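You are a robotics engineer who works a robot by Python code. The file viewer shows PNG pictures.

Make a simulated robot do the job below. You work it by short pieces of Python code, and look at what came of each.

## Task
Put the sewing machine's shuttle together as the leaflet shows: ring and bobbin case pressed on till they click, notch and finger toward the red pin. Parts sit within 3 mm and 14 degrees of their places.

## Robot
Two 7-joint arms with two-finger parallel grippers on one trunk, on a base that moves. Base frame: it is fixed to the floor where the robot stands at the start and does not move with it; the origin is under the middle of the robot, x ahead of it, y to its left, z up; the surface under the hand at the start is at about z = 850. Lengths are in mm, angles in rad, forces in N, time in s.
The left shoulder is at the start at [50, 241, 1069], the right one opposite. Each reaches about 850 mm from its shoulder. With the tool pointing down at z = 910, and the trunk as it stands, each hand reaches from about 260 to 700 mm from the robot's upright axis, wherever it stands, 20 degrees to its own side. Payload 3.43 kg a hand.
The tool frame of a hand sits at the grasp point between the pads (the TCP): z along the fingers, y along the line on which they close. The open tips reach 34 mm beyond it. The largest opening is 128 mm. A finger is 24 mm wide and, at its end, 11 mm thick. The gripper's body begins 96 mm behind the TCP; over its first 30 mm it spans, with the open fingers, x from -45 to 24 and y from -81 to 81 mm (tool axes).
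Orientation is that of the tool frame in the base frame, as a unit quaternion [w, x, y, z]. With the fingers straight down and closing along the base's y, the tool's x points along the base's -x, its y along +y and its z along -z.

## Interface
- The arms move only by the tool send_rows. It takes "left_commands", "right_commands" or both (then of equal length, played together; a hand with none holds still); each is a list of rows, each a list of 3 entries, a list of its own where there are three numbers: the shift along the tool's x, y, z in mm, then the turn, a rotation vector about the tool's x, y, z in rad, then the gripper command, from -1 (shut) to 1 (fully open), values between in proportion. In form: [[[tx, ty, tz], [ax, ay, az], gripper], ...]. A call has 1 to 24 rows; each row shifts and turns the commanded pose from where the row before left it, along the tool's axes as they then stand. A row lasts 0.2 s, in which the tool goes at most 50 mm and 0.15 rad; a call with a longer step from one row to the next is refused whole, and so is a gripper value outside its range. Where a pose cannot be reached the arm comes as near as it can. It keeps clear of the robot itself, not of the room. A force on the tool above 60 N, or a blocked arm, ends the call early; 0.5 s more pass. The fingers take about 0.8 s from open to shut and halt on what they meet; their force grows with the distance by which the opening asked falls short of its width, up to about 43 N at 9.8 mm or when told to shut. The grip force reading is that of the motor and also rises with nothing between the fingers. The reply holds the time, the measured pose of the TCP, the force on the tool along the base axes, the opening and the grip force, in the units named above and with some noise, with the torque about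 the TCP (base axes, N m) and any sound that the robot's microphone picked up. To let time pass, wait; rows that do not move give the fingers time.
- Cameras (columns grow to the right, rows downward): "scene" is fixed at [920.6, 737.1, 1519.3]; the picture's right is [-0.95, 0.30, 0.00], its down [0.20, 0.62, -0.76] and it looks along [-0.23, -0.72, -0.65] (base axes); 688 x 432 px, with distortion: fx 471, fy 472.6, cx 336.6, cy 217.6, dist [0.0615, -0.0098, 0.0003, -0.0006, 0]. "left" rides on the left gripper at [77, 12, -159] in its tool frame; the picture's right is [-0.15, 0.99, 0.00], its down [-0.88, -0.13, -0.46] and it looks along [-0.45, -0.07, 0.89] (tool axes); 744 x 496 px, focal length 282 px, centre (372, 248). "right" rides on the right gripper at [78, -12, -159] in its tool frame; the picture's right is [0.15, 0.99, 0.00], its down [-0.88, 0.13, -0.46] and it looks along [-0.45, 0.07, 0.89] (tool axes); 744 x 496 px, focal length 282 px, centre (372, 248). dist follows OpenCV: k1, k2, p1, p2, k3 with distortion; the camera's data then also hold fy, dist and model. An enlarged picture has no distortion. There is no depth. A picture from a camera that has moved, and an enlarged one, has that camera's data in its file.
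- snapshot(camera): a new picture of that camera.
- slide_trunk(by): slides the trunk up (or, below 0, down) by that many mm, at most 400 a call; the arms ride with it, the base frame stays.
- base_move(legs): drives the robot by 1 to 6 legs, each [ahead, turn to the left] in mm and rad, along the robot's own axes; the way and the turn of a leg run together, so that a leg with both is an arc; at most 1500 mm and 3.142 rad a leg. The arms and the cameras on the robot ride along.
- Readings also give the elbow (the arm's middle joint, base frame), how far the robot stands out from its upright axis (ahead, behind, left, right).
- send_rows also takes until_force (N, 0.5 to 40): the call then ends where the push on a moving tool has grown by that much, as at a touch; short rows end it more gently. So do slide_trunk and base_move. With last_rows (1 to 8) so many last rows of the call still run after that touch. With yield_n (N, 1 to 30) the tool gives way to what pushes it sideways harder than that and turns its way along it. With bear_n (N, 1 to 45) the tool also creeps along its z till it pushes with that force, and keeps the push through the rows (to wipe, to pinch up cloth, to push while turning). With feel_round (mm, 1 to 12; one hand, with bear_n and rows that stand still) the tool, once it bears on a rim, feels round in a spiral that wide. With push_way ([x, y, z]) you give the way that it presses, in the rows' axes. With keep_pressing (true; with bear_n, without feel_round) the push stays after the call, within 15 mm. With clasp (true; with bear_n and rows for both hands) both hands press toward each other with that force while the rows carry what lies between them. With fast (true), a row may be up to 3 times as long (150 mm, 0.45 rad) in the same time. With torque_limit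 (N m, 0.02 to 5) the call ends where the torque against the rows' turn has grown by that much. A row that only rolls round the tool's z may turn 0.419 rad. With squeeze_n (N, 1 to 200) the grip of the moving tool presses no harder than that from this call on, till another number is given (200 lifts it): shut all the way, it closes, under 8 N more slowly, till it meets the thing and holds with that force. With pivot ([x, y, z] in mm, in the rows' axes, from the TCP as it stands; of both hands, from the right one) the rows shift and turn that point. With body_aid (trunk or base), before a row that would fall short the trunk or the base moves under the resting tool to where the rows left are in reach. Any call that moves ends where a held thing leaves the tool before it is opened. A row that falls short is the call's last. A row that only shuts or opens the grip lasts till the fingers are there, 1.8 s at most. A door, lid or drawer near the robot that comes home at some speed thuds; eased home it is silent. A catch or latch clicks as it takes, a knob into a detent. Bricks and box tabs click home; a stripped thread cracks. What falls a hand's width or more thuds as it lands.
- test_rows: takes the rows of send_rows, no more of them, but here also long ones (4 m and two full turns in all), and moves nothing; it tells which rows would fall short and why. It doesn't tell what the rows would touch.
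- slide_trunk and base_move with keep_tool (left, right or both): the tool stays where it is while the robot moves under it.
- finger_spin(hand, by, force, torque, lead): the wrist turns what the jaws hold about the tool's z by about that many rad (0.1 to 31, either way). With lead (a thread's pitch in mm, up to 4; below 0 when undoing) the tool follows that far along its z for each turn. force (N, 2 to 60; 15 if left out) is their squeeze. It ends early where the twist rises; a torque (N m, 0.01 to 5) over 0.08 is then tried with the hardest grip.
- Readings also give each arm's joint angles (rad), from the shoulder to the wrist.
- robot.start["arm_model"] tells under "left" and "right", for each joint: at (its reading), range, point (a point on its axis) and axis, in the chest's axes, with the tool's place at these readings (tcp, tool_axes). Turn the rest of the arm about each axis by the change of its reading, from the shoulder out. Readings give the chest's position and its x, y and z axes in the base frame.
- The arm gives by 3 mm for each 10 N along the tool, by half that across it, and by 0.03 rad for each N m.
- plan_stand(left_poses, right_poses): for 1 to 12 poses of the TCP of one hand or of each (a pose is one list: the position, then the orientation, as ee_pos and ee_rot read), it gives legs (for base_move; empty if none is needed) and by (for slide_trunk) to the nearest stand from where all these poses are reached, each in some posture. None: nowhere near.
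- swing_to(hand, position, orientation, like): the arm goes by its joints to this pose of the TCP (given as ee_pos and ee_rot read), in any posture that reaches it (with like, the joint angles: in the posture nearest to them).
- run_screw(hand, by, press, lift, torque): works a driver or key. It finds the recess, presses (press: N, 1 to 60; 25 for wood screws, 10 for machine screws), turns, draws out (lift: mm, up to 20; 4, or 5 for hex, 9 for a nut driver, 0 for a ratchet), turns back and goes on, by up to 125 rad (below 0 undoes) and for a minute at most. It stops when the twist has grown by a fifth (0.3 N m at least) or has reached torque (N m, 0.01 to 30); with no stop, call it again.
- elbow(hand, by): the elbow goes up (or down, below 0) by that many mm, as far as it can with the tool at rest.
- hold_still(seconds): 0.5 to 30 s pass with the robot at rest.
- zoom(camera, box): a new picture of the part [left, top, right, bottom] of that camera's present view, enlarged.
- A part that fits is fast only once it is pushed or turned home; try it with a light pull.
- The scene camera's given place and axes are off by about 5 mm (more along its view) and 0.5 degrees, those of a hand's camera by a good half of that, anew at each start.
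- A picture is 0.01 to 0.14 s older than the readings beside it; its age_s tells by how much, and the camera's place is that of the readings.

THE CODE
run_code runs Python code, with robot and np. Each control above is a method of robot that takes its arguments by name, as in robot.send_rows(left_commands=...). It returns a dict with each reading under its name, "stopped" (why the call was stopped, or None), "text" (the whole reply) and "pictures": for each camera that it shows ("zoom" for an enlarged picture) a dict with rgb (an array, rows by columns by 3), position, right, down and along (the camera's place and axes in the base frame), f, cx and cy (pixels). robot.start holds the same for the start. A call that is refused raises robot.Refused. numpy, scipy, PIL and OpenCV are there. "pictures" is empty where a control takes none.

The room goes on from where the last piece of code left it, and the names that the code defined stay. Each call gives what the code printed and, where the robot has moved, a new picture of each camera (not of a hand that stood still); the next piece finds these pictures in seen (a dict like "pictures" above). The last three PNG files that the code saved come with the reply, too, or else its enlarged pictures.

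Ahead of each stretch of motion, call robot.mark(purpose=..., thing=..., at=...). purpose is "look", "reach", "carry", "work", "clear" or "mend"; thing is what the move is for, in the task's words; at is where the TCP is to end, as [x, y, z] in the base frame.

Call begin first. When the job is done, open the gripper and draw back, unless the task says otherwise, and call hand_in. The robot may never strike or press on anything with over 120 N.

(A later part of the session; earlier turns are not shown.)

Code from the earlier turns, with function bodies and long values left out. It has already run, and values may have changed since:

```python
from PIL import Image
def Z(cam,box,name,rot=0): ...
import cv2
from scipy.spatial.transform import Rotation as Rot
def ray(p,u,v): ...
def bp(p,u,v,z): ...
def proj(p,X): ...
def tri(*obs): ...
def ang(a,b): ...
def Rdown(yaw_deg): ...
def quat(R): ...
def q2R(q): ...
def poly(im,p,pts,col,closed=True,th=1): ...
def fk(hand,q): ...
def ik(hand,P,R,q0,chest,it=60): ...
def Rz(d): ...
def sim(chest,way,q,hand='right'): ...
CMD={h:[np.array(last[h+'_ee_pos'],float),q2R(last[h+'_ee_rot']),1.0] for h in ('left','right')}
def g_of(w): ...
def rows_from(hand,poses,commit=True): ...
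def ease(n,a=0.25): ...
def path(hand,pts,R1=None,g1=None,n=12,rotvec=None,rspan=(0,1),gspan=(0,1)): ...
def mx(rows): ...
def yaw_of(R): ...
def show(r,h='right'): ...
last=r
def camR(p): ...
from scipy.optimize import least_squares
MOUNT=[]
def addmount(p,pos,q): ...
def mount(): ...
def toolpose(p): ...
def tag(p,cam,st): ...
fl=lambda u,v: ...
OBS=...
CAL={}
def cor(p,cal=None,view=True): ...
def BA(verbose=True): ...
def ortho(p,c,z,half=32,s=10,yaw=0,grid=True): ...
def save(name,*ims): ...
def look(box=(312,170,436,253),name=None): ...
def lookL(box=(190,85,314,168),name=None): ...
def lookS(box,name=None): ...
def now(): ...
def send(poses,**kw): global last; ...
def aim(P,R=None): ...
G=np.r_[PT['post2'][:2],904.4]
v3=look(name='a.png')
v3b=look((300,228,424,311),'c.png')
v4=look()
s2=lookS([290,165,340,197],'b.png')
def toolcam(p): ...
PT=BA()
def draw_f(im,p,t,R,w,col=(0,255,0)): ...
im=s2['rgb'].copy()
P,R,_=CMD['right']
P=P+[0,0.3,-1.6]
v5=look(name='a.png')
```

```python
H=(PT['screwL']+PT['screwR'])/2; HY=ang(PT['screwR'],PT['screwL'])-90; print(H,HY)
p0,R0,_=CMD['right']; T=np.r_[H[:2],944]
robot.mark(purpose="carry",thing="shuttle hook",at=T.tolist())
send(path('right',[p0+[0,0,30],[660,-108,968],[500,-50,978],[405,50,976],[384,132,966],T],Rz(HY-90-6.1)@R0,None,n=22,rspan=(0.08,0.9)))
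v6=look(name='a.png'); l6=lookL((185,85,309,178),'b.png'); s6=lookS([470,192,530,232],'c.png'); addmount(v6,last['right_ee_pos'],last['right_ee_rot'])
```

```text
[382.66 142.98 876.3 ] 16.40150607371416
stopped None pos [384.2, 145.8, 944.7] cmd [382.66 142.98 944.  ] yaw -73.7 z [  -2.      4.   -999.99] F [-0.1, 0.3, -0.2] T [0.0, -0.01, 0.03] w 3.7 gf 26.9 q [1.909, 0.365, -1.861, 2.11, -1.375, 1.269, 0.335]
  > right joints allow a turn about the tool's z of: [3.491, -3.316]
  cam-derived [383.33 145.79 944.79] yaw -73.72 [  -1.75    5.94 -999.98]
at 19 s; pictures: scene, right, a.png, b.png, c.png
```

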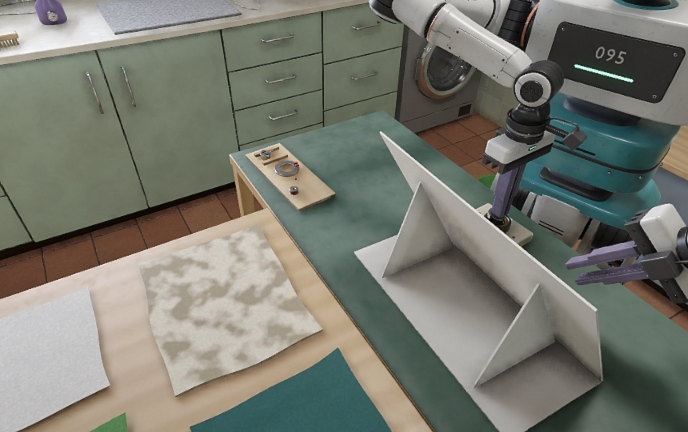

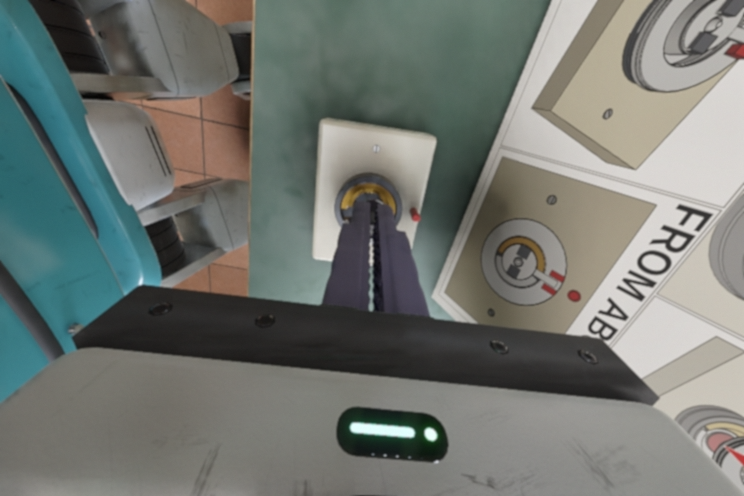

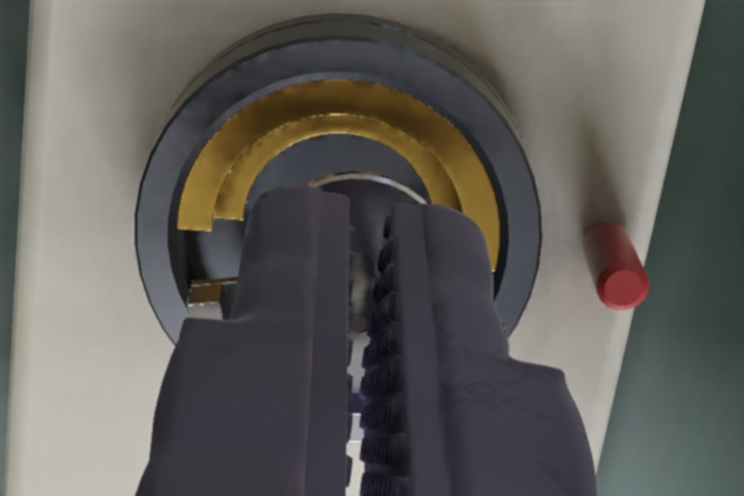

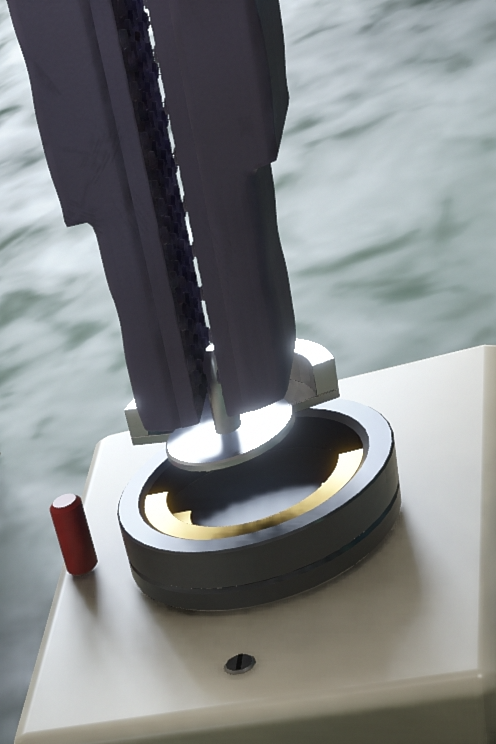

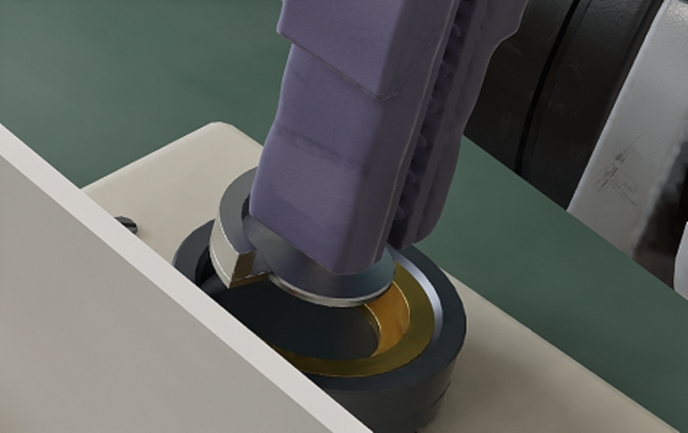

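```python
v6b=look((312,125,436,228))
OBS['pin']+= [(v6,623,289),(l6,501,495-64)]
print(l6['rgb'].shape)
def circ(c,r,z,a0=0,a1=360,n=60):
    a=np.radians(np.linspace(a0,a1,n)); return np.c_[c[0]+r*np.cos(a),c[1]+r*np.sin(a),np.full(n,z)]
def race_m(): return [circ(H,27,890),circ(H,22.7,890),circ(PT['pin'],3,892.8),circ(PT['screwL'],3,876.3),circ(PT['screwR'],3,876.3)]
def hook_m(c,yaw):
    z=c[2]; w=np.r_[circ(c,20.8,z+10,yaw-75.5,yaw+75.5),circ(c,17,z+10,yaw+75.5,yaw-75.5)]
    ed=[np.array([circ(c,20.8,z+10,a,a,1)[0],circ(c,20.8,z,a,a,1)[0],circ(c,12,z,a,a,1)[0]]) for a in (yaw-75.5,yaw+75.5)]
    return [circ(c,12.2,z+2,yaw+75,yaw+285),circ(c,12.2,z,yaw+75,yaw+285),np.r_[w,w[:1]],circ(c,2.5,z+2),circ(c,1.2,z+21)]+ed
def over(p,*models,crop=None,k=1.0,q=None):
    im=cv2.resize(p['rgb'],None,fx=k,fy=k,interpolation=cv2.INTER_CUBIC); q=dict(q or cor(p)); q.update(f=q['f']*k,cx=(q['cx']+.5)*k-.5,cy=(q['cy']+.5)*k-.5)
    im=(255*(im/255.)**0.7).astype(np.uint8)
    for m,col in zip(models,[(0,255,0),(255,0,0),(0,128,255)]):
        for pts in m:
            if len(pts)>6:
                for u,v in proj(q,pts): cv2.circle(im,(int(u*16),int(v*16)),14,col,-1,cv2.LINE_AA,4)
            else: poly(im,q,pts,col,False)
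    if crop: im=im[int(crop[1]*k):int(crop[3]*k),int(crop[0]*k):int(crop[2]*k)]
    return np.ascontiguousarray(np.rot90(im,-1)) if p['cam']=='left' else im
hk=np.array([383.7,145.9,899.7])
save('a.png',over(v6,race_m(),hook_m(hk,-73.6),k=2,crop=(100,0,680,400)))
save('b.png',over(l6,race_m(),hook_m(hk,-73.6),k=2.5,crop=(320,70,690,460)))
save('c.png',over(s6,race_m(),hook_m(hk,-73.6),k=2.5,crop=(100,150,490,430)))
```

```text
(496, 744, 3)
at 19 s; pictures: a.png, b.png, c.png
```

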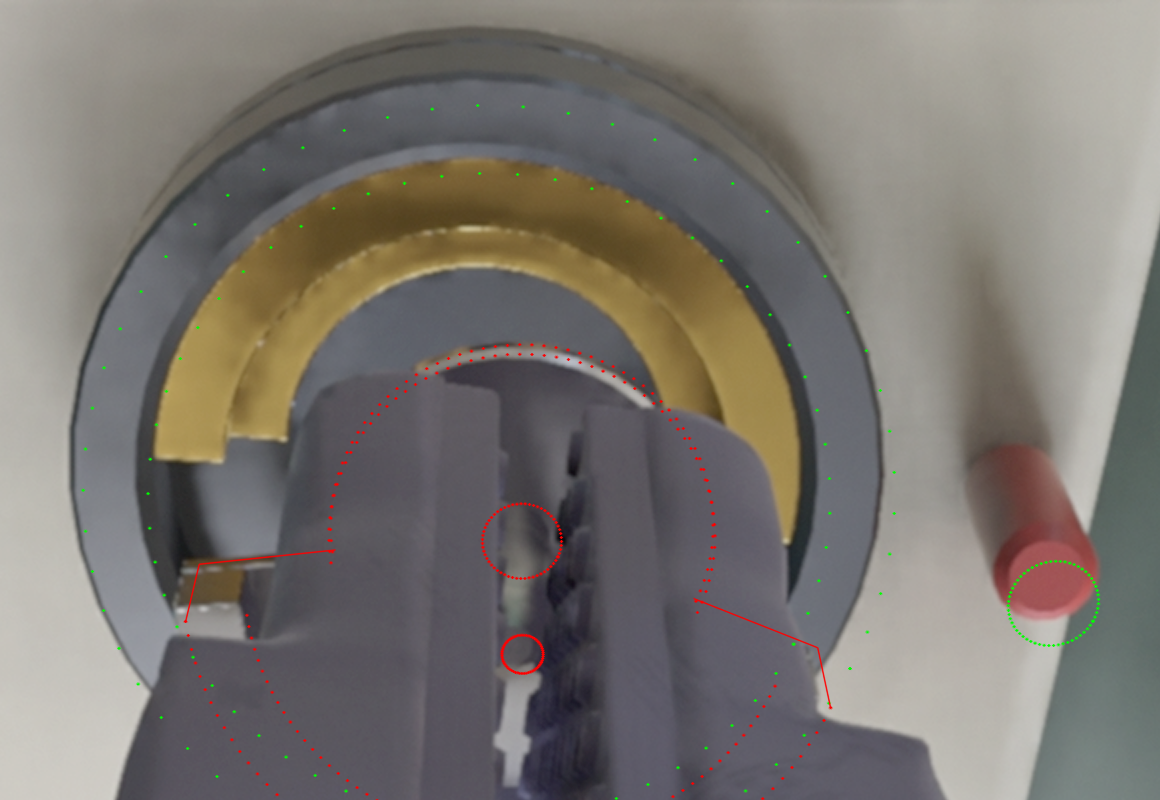

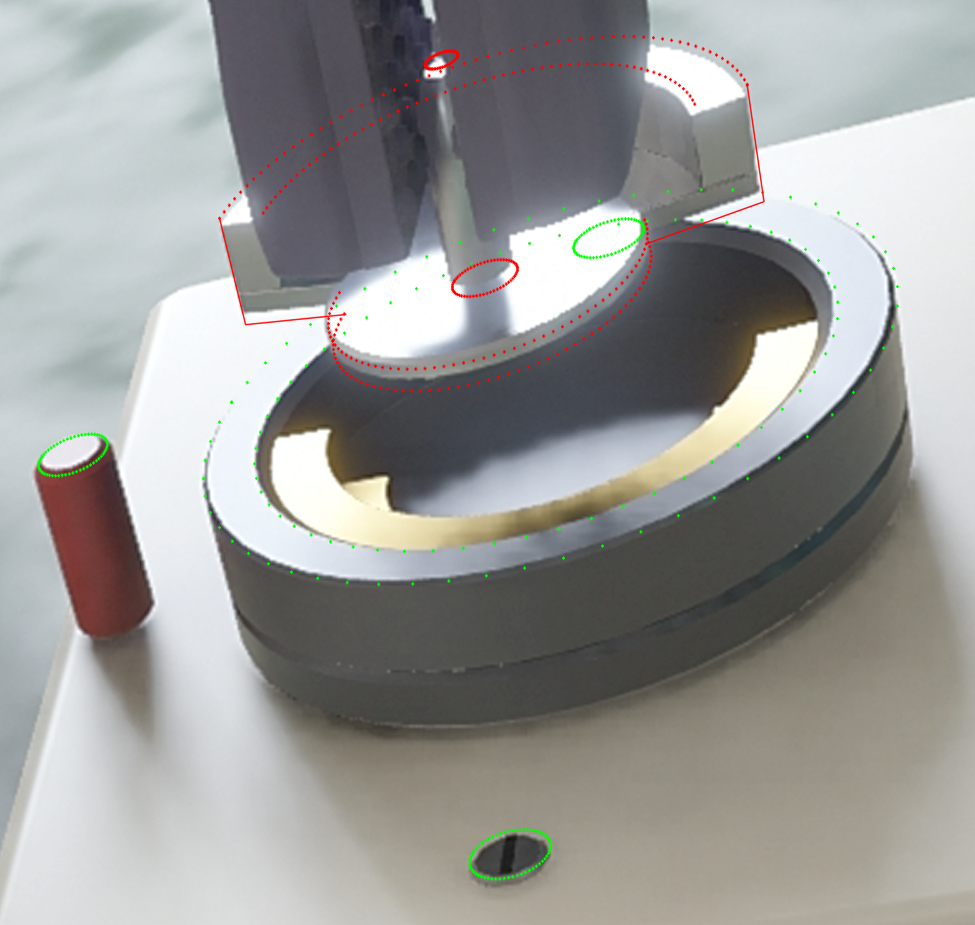

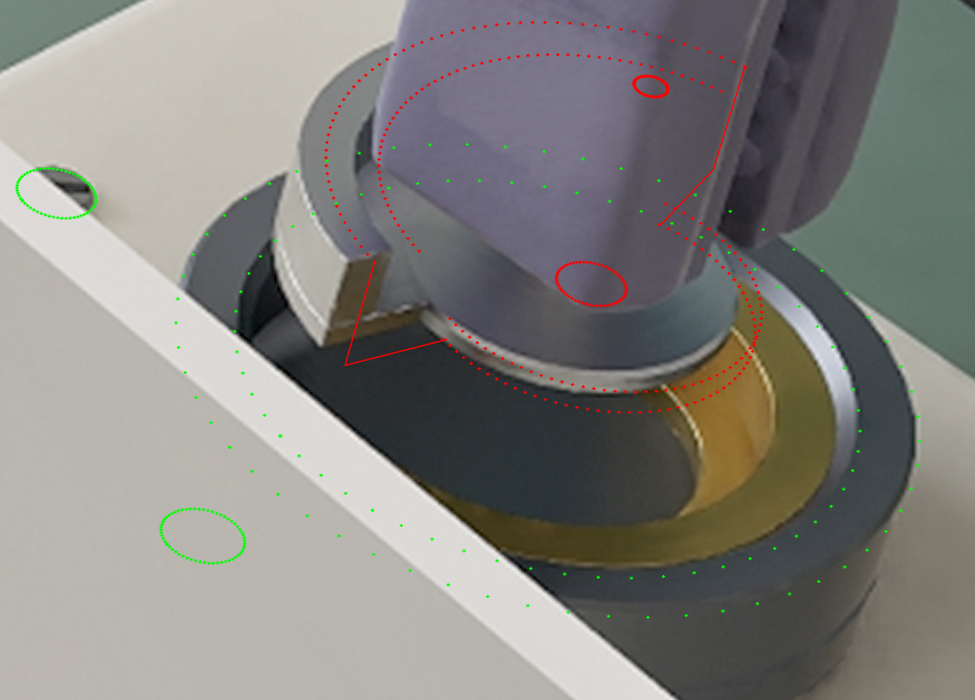

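```python
OBS['pin']=OBS['pin'][:5]
def cdist(q,pts,uv):
    c=proj(q,pts); a=c[:-1]; d=c[1:]-a; t=np.clip(((uv-a)*d).sum(1)/(d*d).sum(1),0,1); e=uv-a-d*t[:,None]; i=np.argmin((e*e).sum(1))
    return (d[i,0]*e[i,1]-d[i,1]*e[i,0])/np.linalg.norm(d[i])
def snap(p,q,pts,rng=5,sign=0):
    g=cv2.GaussianBlur((p['rgb']/255.).astype(np.float32)**0.6,(0,0),0.8); c=proj(q,pts); tn=np.gradient(c,axis=0); nn=np.c_[tn[:,1],-tn[:,0]]; nn/=np.linalg.norm(nn,axis=1)[:,None]
    s=np.arange(-rng,rng+.01,.25); uv=(c[:,None]+nn[:,None]*s[None,:,None]).astype(np.float32)
    pr=cv2.remap(g,uv[...,0],uv[...,1],cv2.INTER_CUBIC); d=np.gradient(pr,axis=1)
    d=np.linalg.norm(d,axis=2) if sign==0 else sign*d.sum(2)
    return c+nn*s[d.argmax(1)][:,None]
def shifted(q,d): q=dict(q); q['position']=q['position']+d; return q
def register(p,curves,points,prior=2.0):
    q0=cor(p)
    def res(d):
        q=shifted(q0,d); return np.r_[[cdist(q,c,np.array(uv)) for c,uvs in curves for uv in uvs],np.ravel([proj(q,X)[0]-uv for X,uv in points]),d/prior]
    s=least_squares(res,np.zeros(3),loss='soft_l1'); print(p['cam'],'shift',s.x,'rms',np.sqrt(np.mean(s.fun**2)).round(2)); return s.x
def fitpart(data,c0,yaw0,tilt=0.02):
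    def res(x):
        R=Rot.from_rotvec([x[4],x[5],0]).as_matrix()@Rz(x[3]); o=[]
        for q,curves,points in data:
            o+=[cdist(q,c@R.T+x[:3],np.array(uv)) for c,uvs in curves for uv in uvs]
            for X,uv in points: o+=list(proj(q,R@np.array(X)+x[:3])[0]-uv)
        return np.r_[o,x[4:]/tilt,(x[3]-yaw0)/5,(x[:3]-c0)/3]
    s=least_squares(res,np.r_[c0,yaw0,0,0],loss='soft_l1'); print('part',s.x[:3],'yaw %.1f'%s.x[3],'tilt deg',np.degrees(s.x[4:]),'off',s.x[:2]-H[:2],'rms',np.sqrt(np.mean(s.fun**2)).round(2)); return s.x
def cv_(crop,k,left=False):
    return (lambda X,Y:(crop[0]+(Y+.5)/k-.5,crop[3]-(X+.5)/k-.5)) if left else (lambda X,Y:(crop[0]+(X+.5)/k-.5,crop[1]+(Y+.5)/k-.5))
a_=cv_((100,0,680,400),2); b_=cv_((320,70,690,460),2.5,True); c_=cv_((100,150,490,430),2.5)
rim=circ(H,26.9,889.9,n=120); rin=circ(H,22.6,890,n=120)
dR=register(v6,[(rim,[a_(*x) for x in [(73,470),(110,290),(250,135),(480,77),(700,140),(850,320),(880,480),(850,610),(110,625)]]),(rin,[a_(*x) for x in [(137,480),(480,144),(817,480),(160,585)]])],[(PT['pin'],a_(1046,578))])
dL=register(l6,[(rim,[b_(*x) for x in [(207,490),(260,556),(400,581),(600,545),(760,466),(860,370),(891,290)]]),(rin,[b_(*x) for x in [(258,455),(832,305),(790,243),(300,378)]])],[(PT['pin'],b_(72,453)),(PT['screwL'],b_(510,854))])
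dS=register(s6,[(rim,[c_(*x) for x in [(186,280),(230,203),(275,177),(800,253),(880,335),(915,430),(880,523),(780,586),(640,602)]]),(rin,[c_(*x) for x in [(238,310),(262,255),(857,420),(800,295)]])],[(PT['screwR'],c_(61,187))])
LOC={'left':dL,'scene':dS}
def loc(p): return shifted(cor(p),LOC[p['cam']])
O=np.zeros(3)
def pol(r,a,z): return np.array([r*np.cos(np.radians(a)),r*np.sin(np.radians(a)),z])
data=[(shifted(cor(v6),dR),[(circ(O,12.1,0.2),[a_(520,343),a_(450,353),a_(620,372)])],[(pol(20.8,-75.5,10),a_(176,610)),(pol(20.8,-75.5,0),a_(184,562)),([0,0,21],a_(515,650))]),
(loc(l6),[(circ(O,12.1,0.2),[b_(400,380),b_(500,362),b_(600,310)])],[(pol(20.8,-75.5,10),b_(745,96)),(pol(20.8,-75.5,0),b_(757,190)),(pol(20.8,75.5,10),b_(221,226)),(pol(20.8,75.5,0),b_(243,312)),([0,0,21],b_(435,66)),([0,0,2],b_(481,272))]),
(loc(s6),[(circ(O,12.1,0.2),[c_(480,365),c_(600,394),c_(700,365)])],[(pol(20.8,75.5,10),c_(345,263)),(pol(20.8,75.5,0),c_(324,346))])]
x=fitpart(data,hk,-73.6)
for i in range(3): fitpart(data[:i]+data[i+1:],hk,-73.6)
```

```text
right shift [ 1.52 -1.37  0.29] rms 0.94
left shift [-1.03  1.85  1.14] rms 0.79
scene shift [2.55 3.   2.32] rms 1.13
part [384.56 144.27 899.31] yaw -74.4 tilt deg [-0.37  0.79] off [1.9  1.28] rms 2.12
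part [384.65 144.13 899.23] yaw -73.9 tilt deg [-0.43  0.59] off [2.   1.14] rms 2.29
part [384.46 144.24 899.32] yaw -74.3 tilt deg [-0.39  1.16] off [1.8  1.26] rms 1.6
part [384.59 144.29 899.33] yaw -74.5 tilt deg [-0.4  0.6] off [1.93 1.3 ] rms 2.02
at 19 s; pictures: none, as the robot has not moved
```

```python
P,R,_=CMD['right']; P=P+[-1.9,-1.2,-7.5]
robot.mark(purpose="carry",thing="shuttle hook",at=[382,144,924])
send(path('right',[P],Rz(0.5)@R,None,n=3))
v7=look(); l7=lookL((185,85,309,178)); s7=lookS([470,192,530,232]); addmount(v7,last['right_ee_pos'],last['right_ee_rot'])
hk=np.r_[H[:2],891.8]
def autoreg(p,d0,arcs):
    q=shifted(cor(p),d0)
    for rng in (12,4):
        cur=[(circ(H,r,z,n=120),snap(p,q,circ(H,r,z,a0,a1,n),rng)) for r,z,a0,a1,n in arcs]
        d=register(p,cur,[],prior=0.7); q=shifted(cor(p),d)
    return q
save('a.png',v7['rgb'])
save('b.png',over(l7,race_m(),hook_m(hk,-73.8),k=2.5,crop=(320,70,690,460),q=loc(l7)))
save('c.png',over(s7,race_m(),hook_m(hk,-73.8),k=2.5,crop=(100,150,490,430),q=loc(s7)))
```

```text
stopped None pos [382.8, 143.2, 936.9] cmd [380.76 141.78 936.5 ] yaw -73.3 z [  -2.43    6.79 -999.97] F [0.8, -0.5, 0.0] T [0.0, -0.01, 0.01] w 3.7 gf 26.9 q [1.897, 0.363, -1.871, 2.119, -1.396, 1.257, 0.34]
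  > right joints allow a turn about the tool's z of: [3.491, -3.316]
  cam-derived [380.33 145.37 936.59] yaw -73.33 [  -2.97    8.   -999.96]
at 20 s; pictures: scene, right, a.png, b.png, c.png
```

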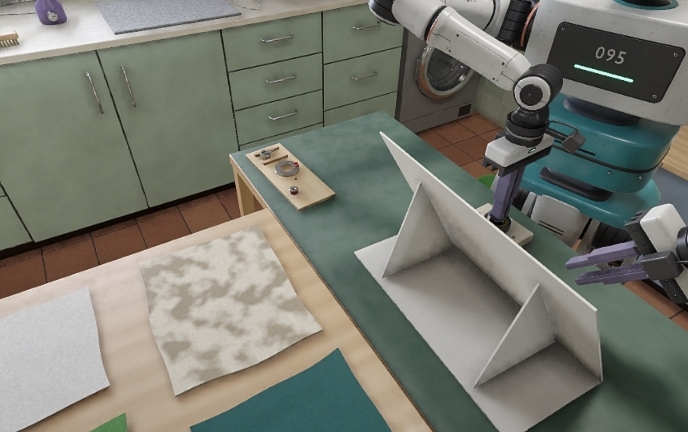

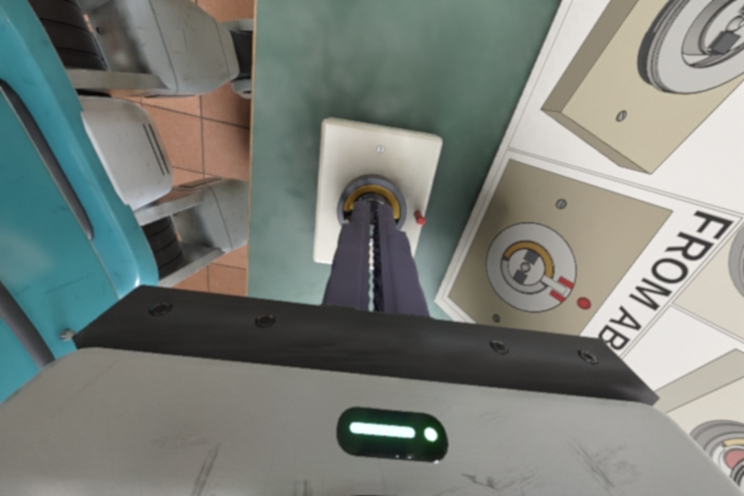

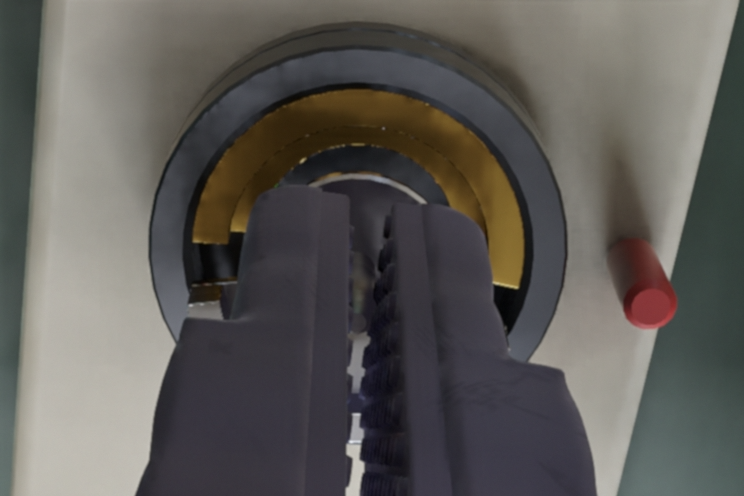

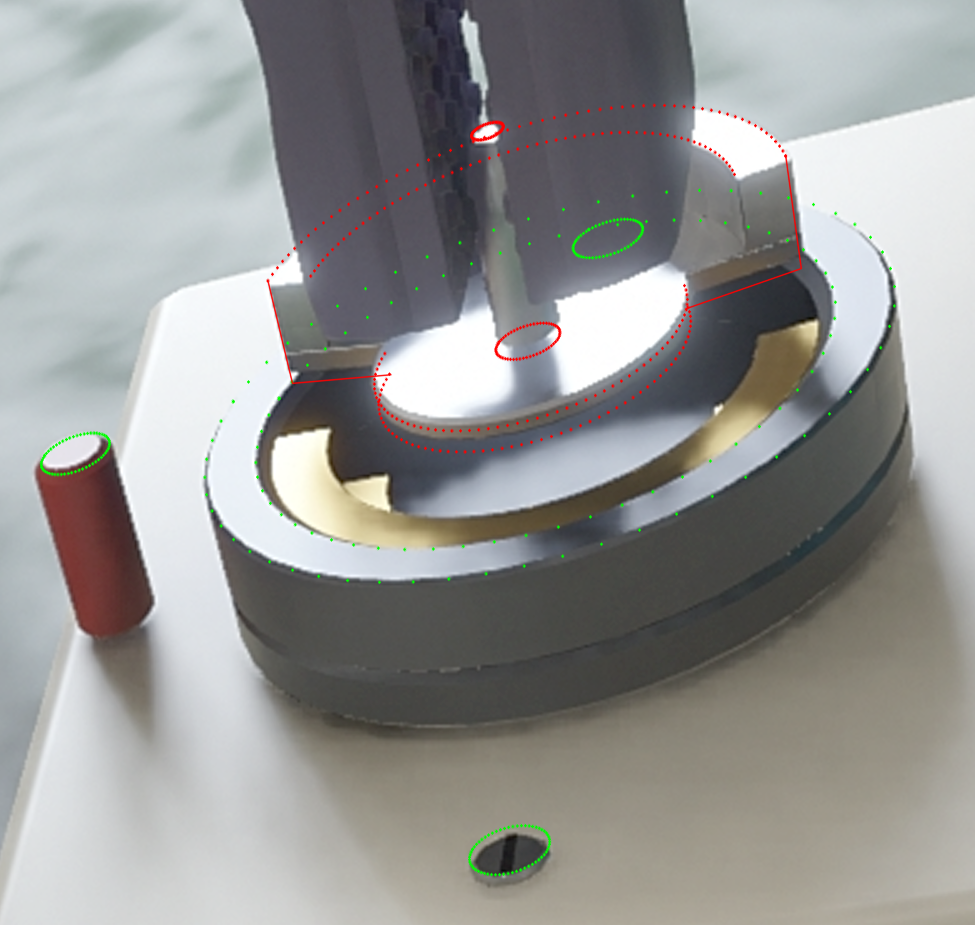

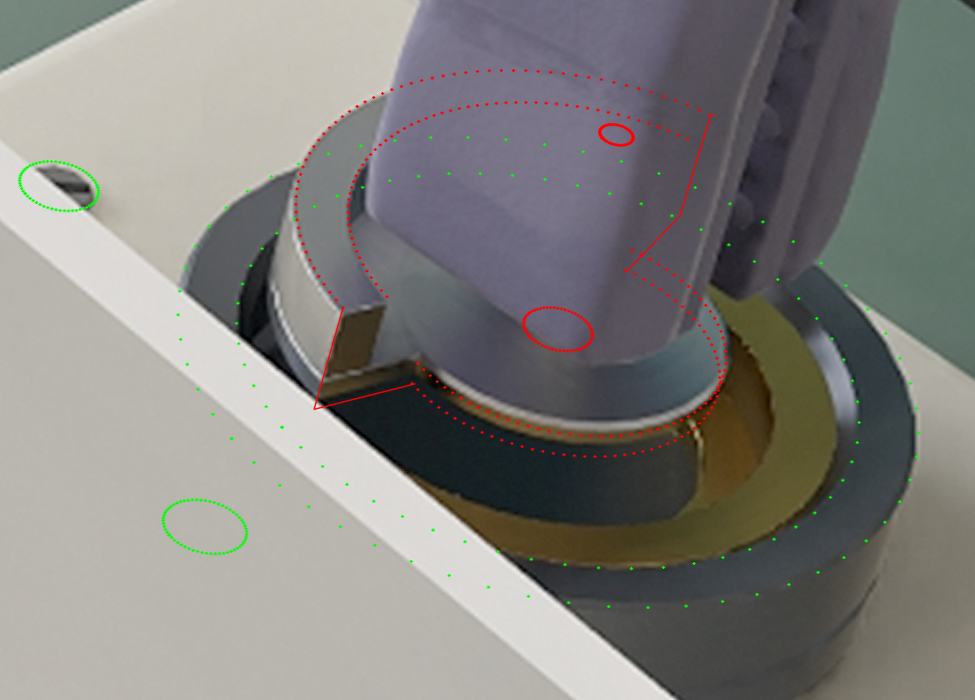

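```python
def down(dist,step,force,**kw):
    P,R,g=CMD['right']; n=int(np.ceil(dist/step)); dz=last['right_ee_pos'][2]-P[2]
    r=send([(P+[0,0,-dist*(i+1)/n],R,g) for i in range(n)],until_force=force,**kw)
    if r['stopped']: CMD['right'][0]=np.r_[P[:2],r['right_ee_pos'][2]]
    return r
r=down(15.5,1.3,3)
v8=look(name='a.png'); l8=lookL((185,85,309,178)); s8=lookS([470,192,530,232])
hk=np.r_[H[:2],879]
save('b.png',over(l8,race_m(),hook_m(hk,-73.8),k=2.5,crop=(320,70,690,460),q=loc(l8)))
save('c.png',over(s8,race_m(),hook_m(hk,-73.8),k=2.5,crop=(100,150,490,430),q=loc(s8)))
```

```text
stopped stopped in row 12 (right hand): the force on the tool changed by as much as was asked; the commanded pose now lies on the row's line, as far along as the tool got pos [381.5, 141.5, 926.9] cmd [380.76 141.78 921.  ] yaw -73.3 z [  -1.23    8.39 -999.96] F [0.1, 0.8, 0.6] T [-0.02, -0.01, 0.01] w 3.7 gf 26.0 q [1.876, 0.358, -1.89, 2.121, -1.429, 1.241, 0.353]
  > right joints allow a turn about the tool's z of: [3.491, -3.316]
  > stopped in row 12 (right hand): the force on the tool changed by as much as was asked; the commanded pose now lies on the row's line, as far along as the tool got
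  cam-derived [381.88 144.1  926.67] yaw -73.25 [  -1.8     4.86 -999.99]
at 23 s; pictures: scene, right, a.png, b.png, c.png
```

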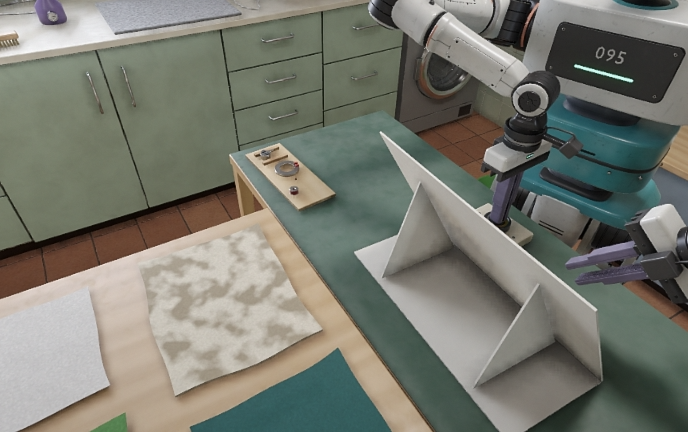

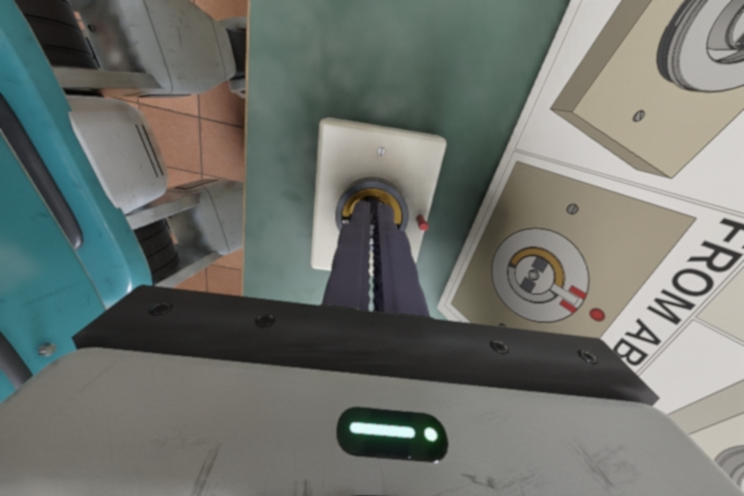

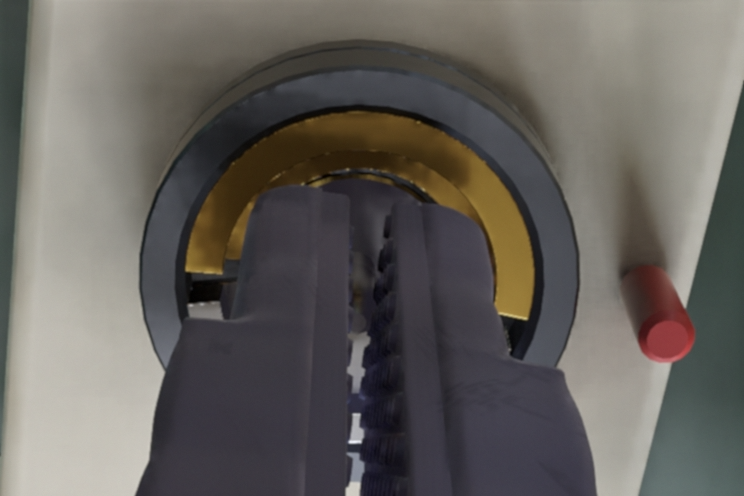

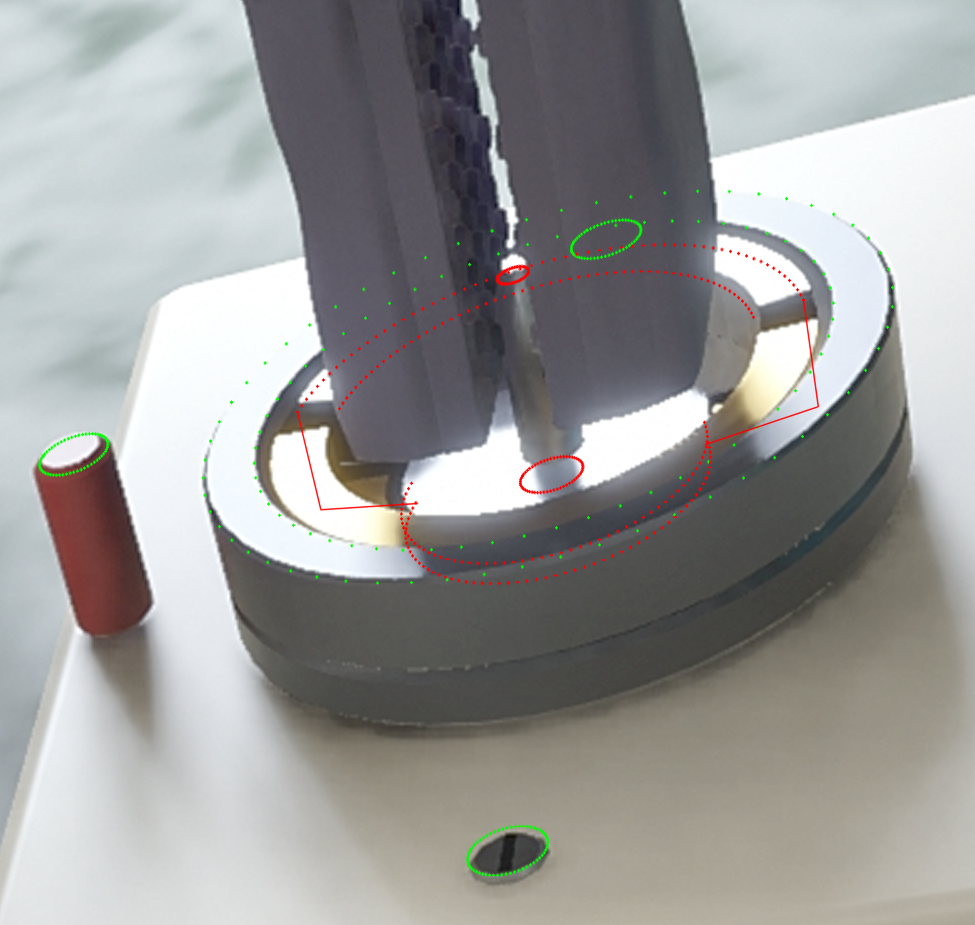

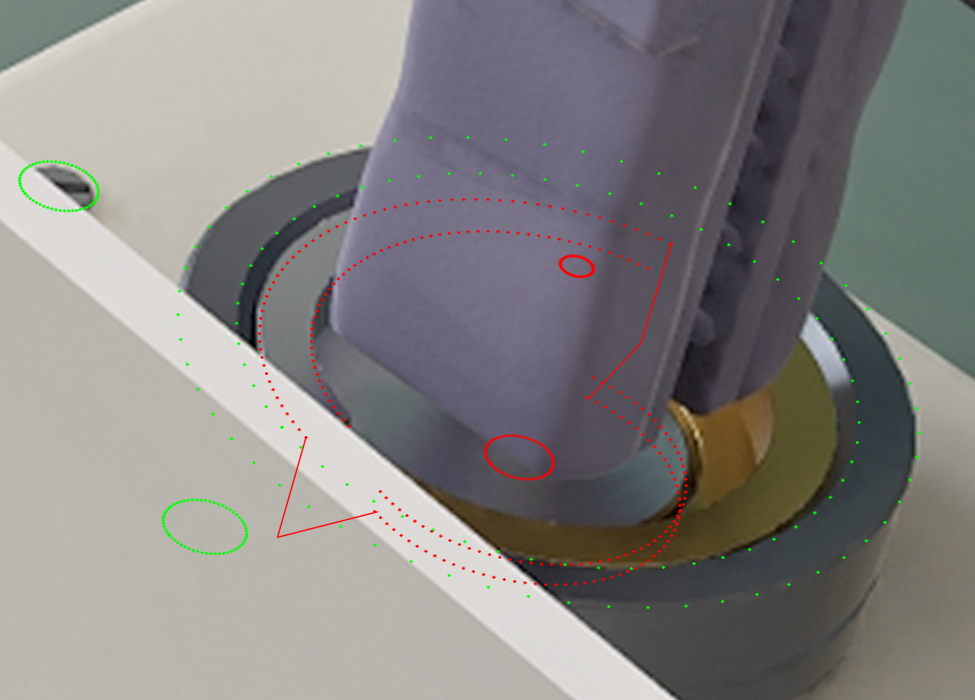

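```python
CMD['right'][0][2]=925.8
P,R,_=CMD['right']
robot.mark(purpose="clear",thing="shuttle hook",at=[381,142,950])
send([(P,R,g_of(14)),(P,R,g_of(14)),(P+[0,0,4],R,g_of(14)),(P+[0,0,13],R,g_of(14)),(P+[0,0,26],R,g_of(14))])
l9=lookL((185,85,309,178)); v9=look(name='a.png')
save('b.png',over(l9,race_m(),hook_m(hk,-73.8),k=2.5,crop=(320,70,690,460),q=loc(l9)))
s9=lookS([275,165,325,200]); print(proj(cor(s9),PT['bobbin'])); save('c.png',s9['rgb'])
```

```text
stopped None pos [381.8, 142.3, 953.2] cmd [380.76 141.78 951.8 ] yaw -73.3 z [  -1.23    8.39 -999.96] F [-0.4, 0.3, -0.7] T [0.05, 0.01, 0.02] w 13.4 gf 0.1 q [1.918, 0.374, -1.84, 2.121, -1.361, 1.285, 0.332]
  > right joints allow a turn about the tool's z of: [3.665, -3.316]
  cam-derived [379.1  143.95 953.4 ] yaw -73.28 [  -3.28    6.55 -999.97]
[[267.36 291.45]]
at 25 s; pictures: scene, right, a.png, b.png, c.png
```

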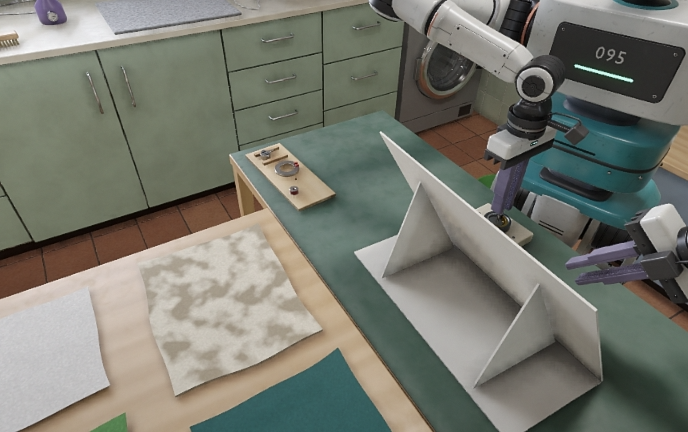

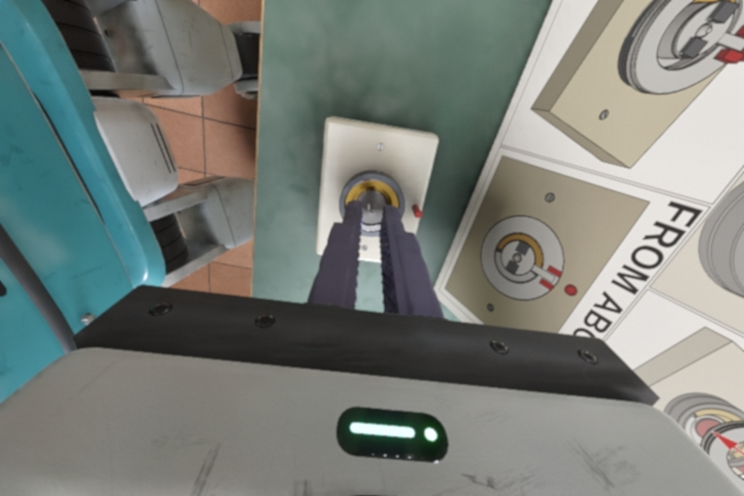

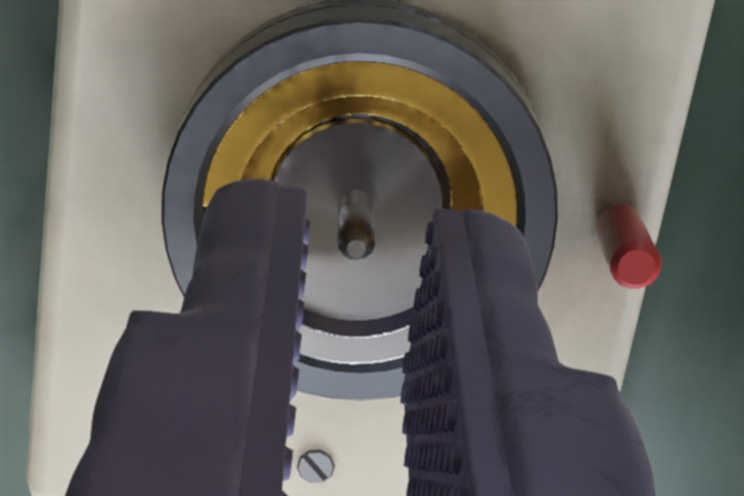

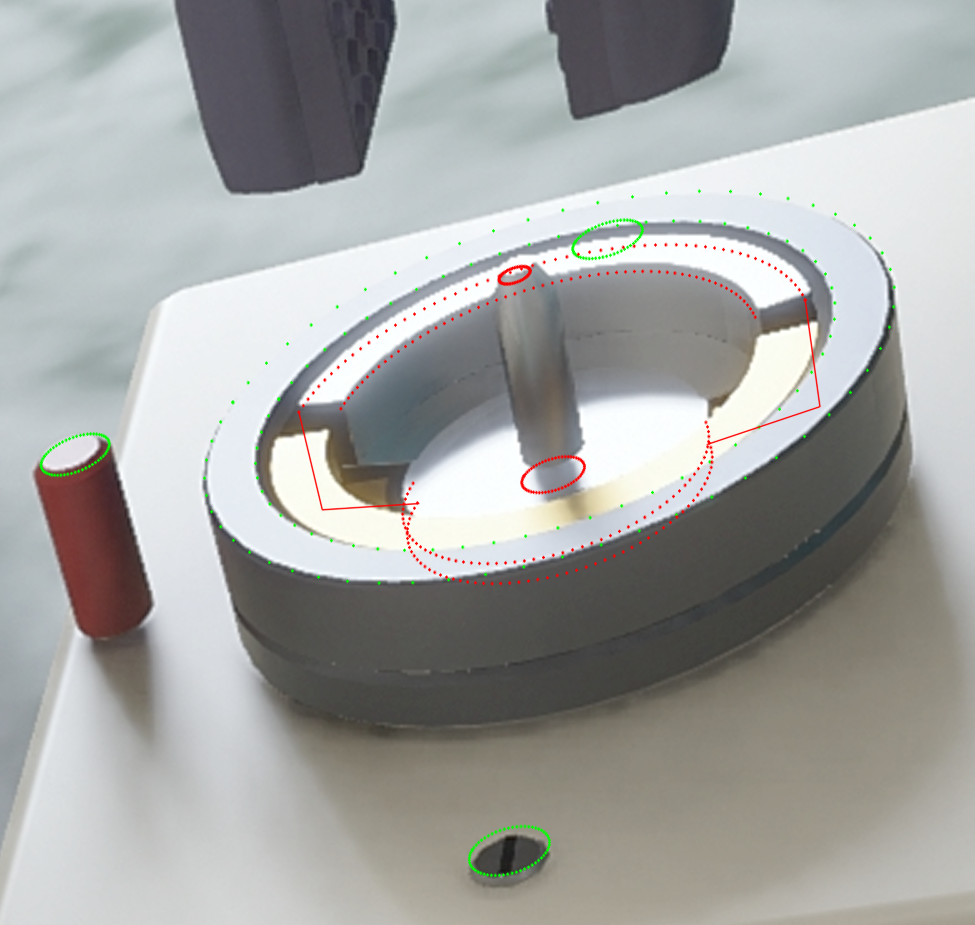

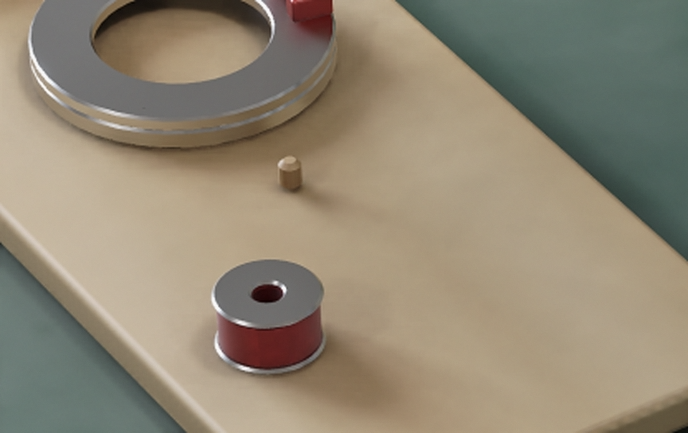

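```python
addmount(v9,last['right_ee_pos'],last['right_ee_rot'])
B=PT['bobbin']; T=np.r_[B[:2],916]
robot.mark(purpose="reach",thing="bobbin",at=T.tolist())
send(path('right',[[405,50,972],[500,-50,975],[700,-102,955],[742,-107,932],T],Rdown(-73.5),g_of(34),n=18))
v10=look(name='a.png'); s10=lookS([270,165,320,200],'b.png'); addmount(v10,last['right_ee_pos'],last['right_ee_rot'])
print(proj(cor(v10),B),proj(cor(s10),B))
```

```text
stopped None pos [746.5, -107.7, 918.2] cmd [ 746.49 -107.03  916.  ] yaw -73.6 z [   -2.8    -0.4 -1000. ] F [-0.4, 0.7, 0.5] T [0.0, 0.01, 0.01] w 32.6 gf 0.1 q [1.799, 1.031, -1.986, 1.323, -1.4, 1.393, -1.087]
  > right joints allow a turn about the tool's z of: [4.189, -1.92]
  cam-derived [ 745.57 -106.21  919.02] yaw -73.57 [   -0.78     1.5  -1000.  ]
[[365.02 268.35]] [[329.86 291.45]]
at 29 s; pictures: scene, right, a.png, b.png
```

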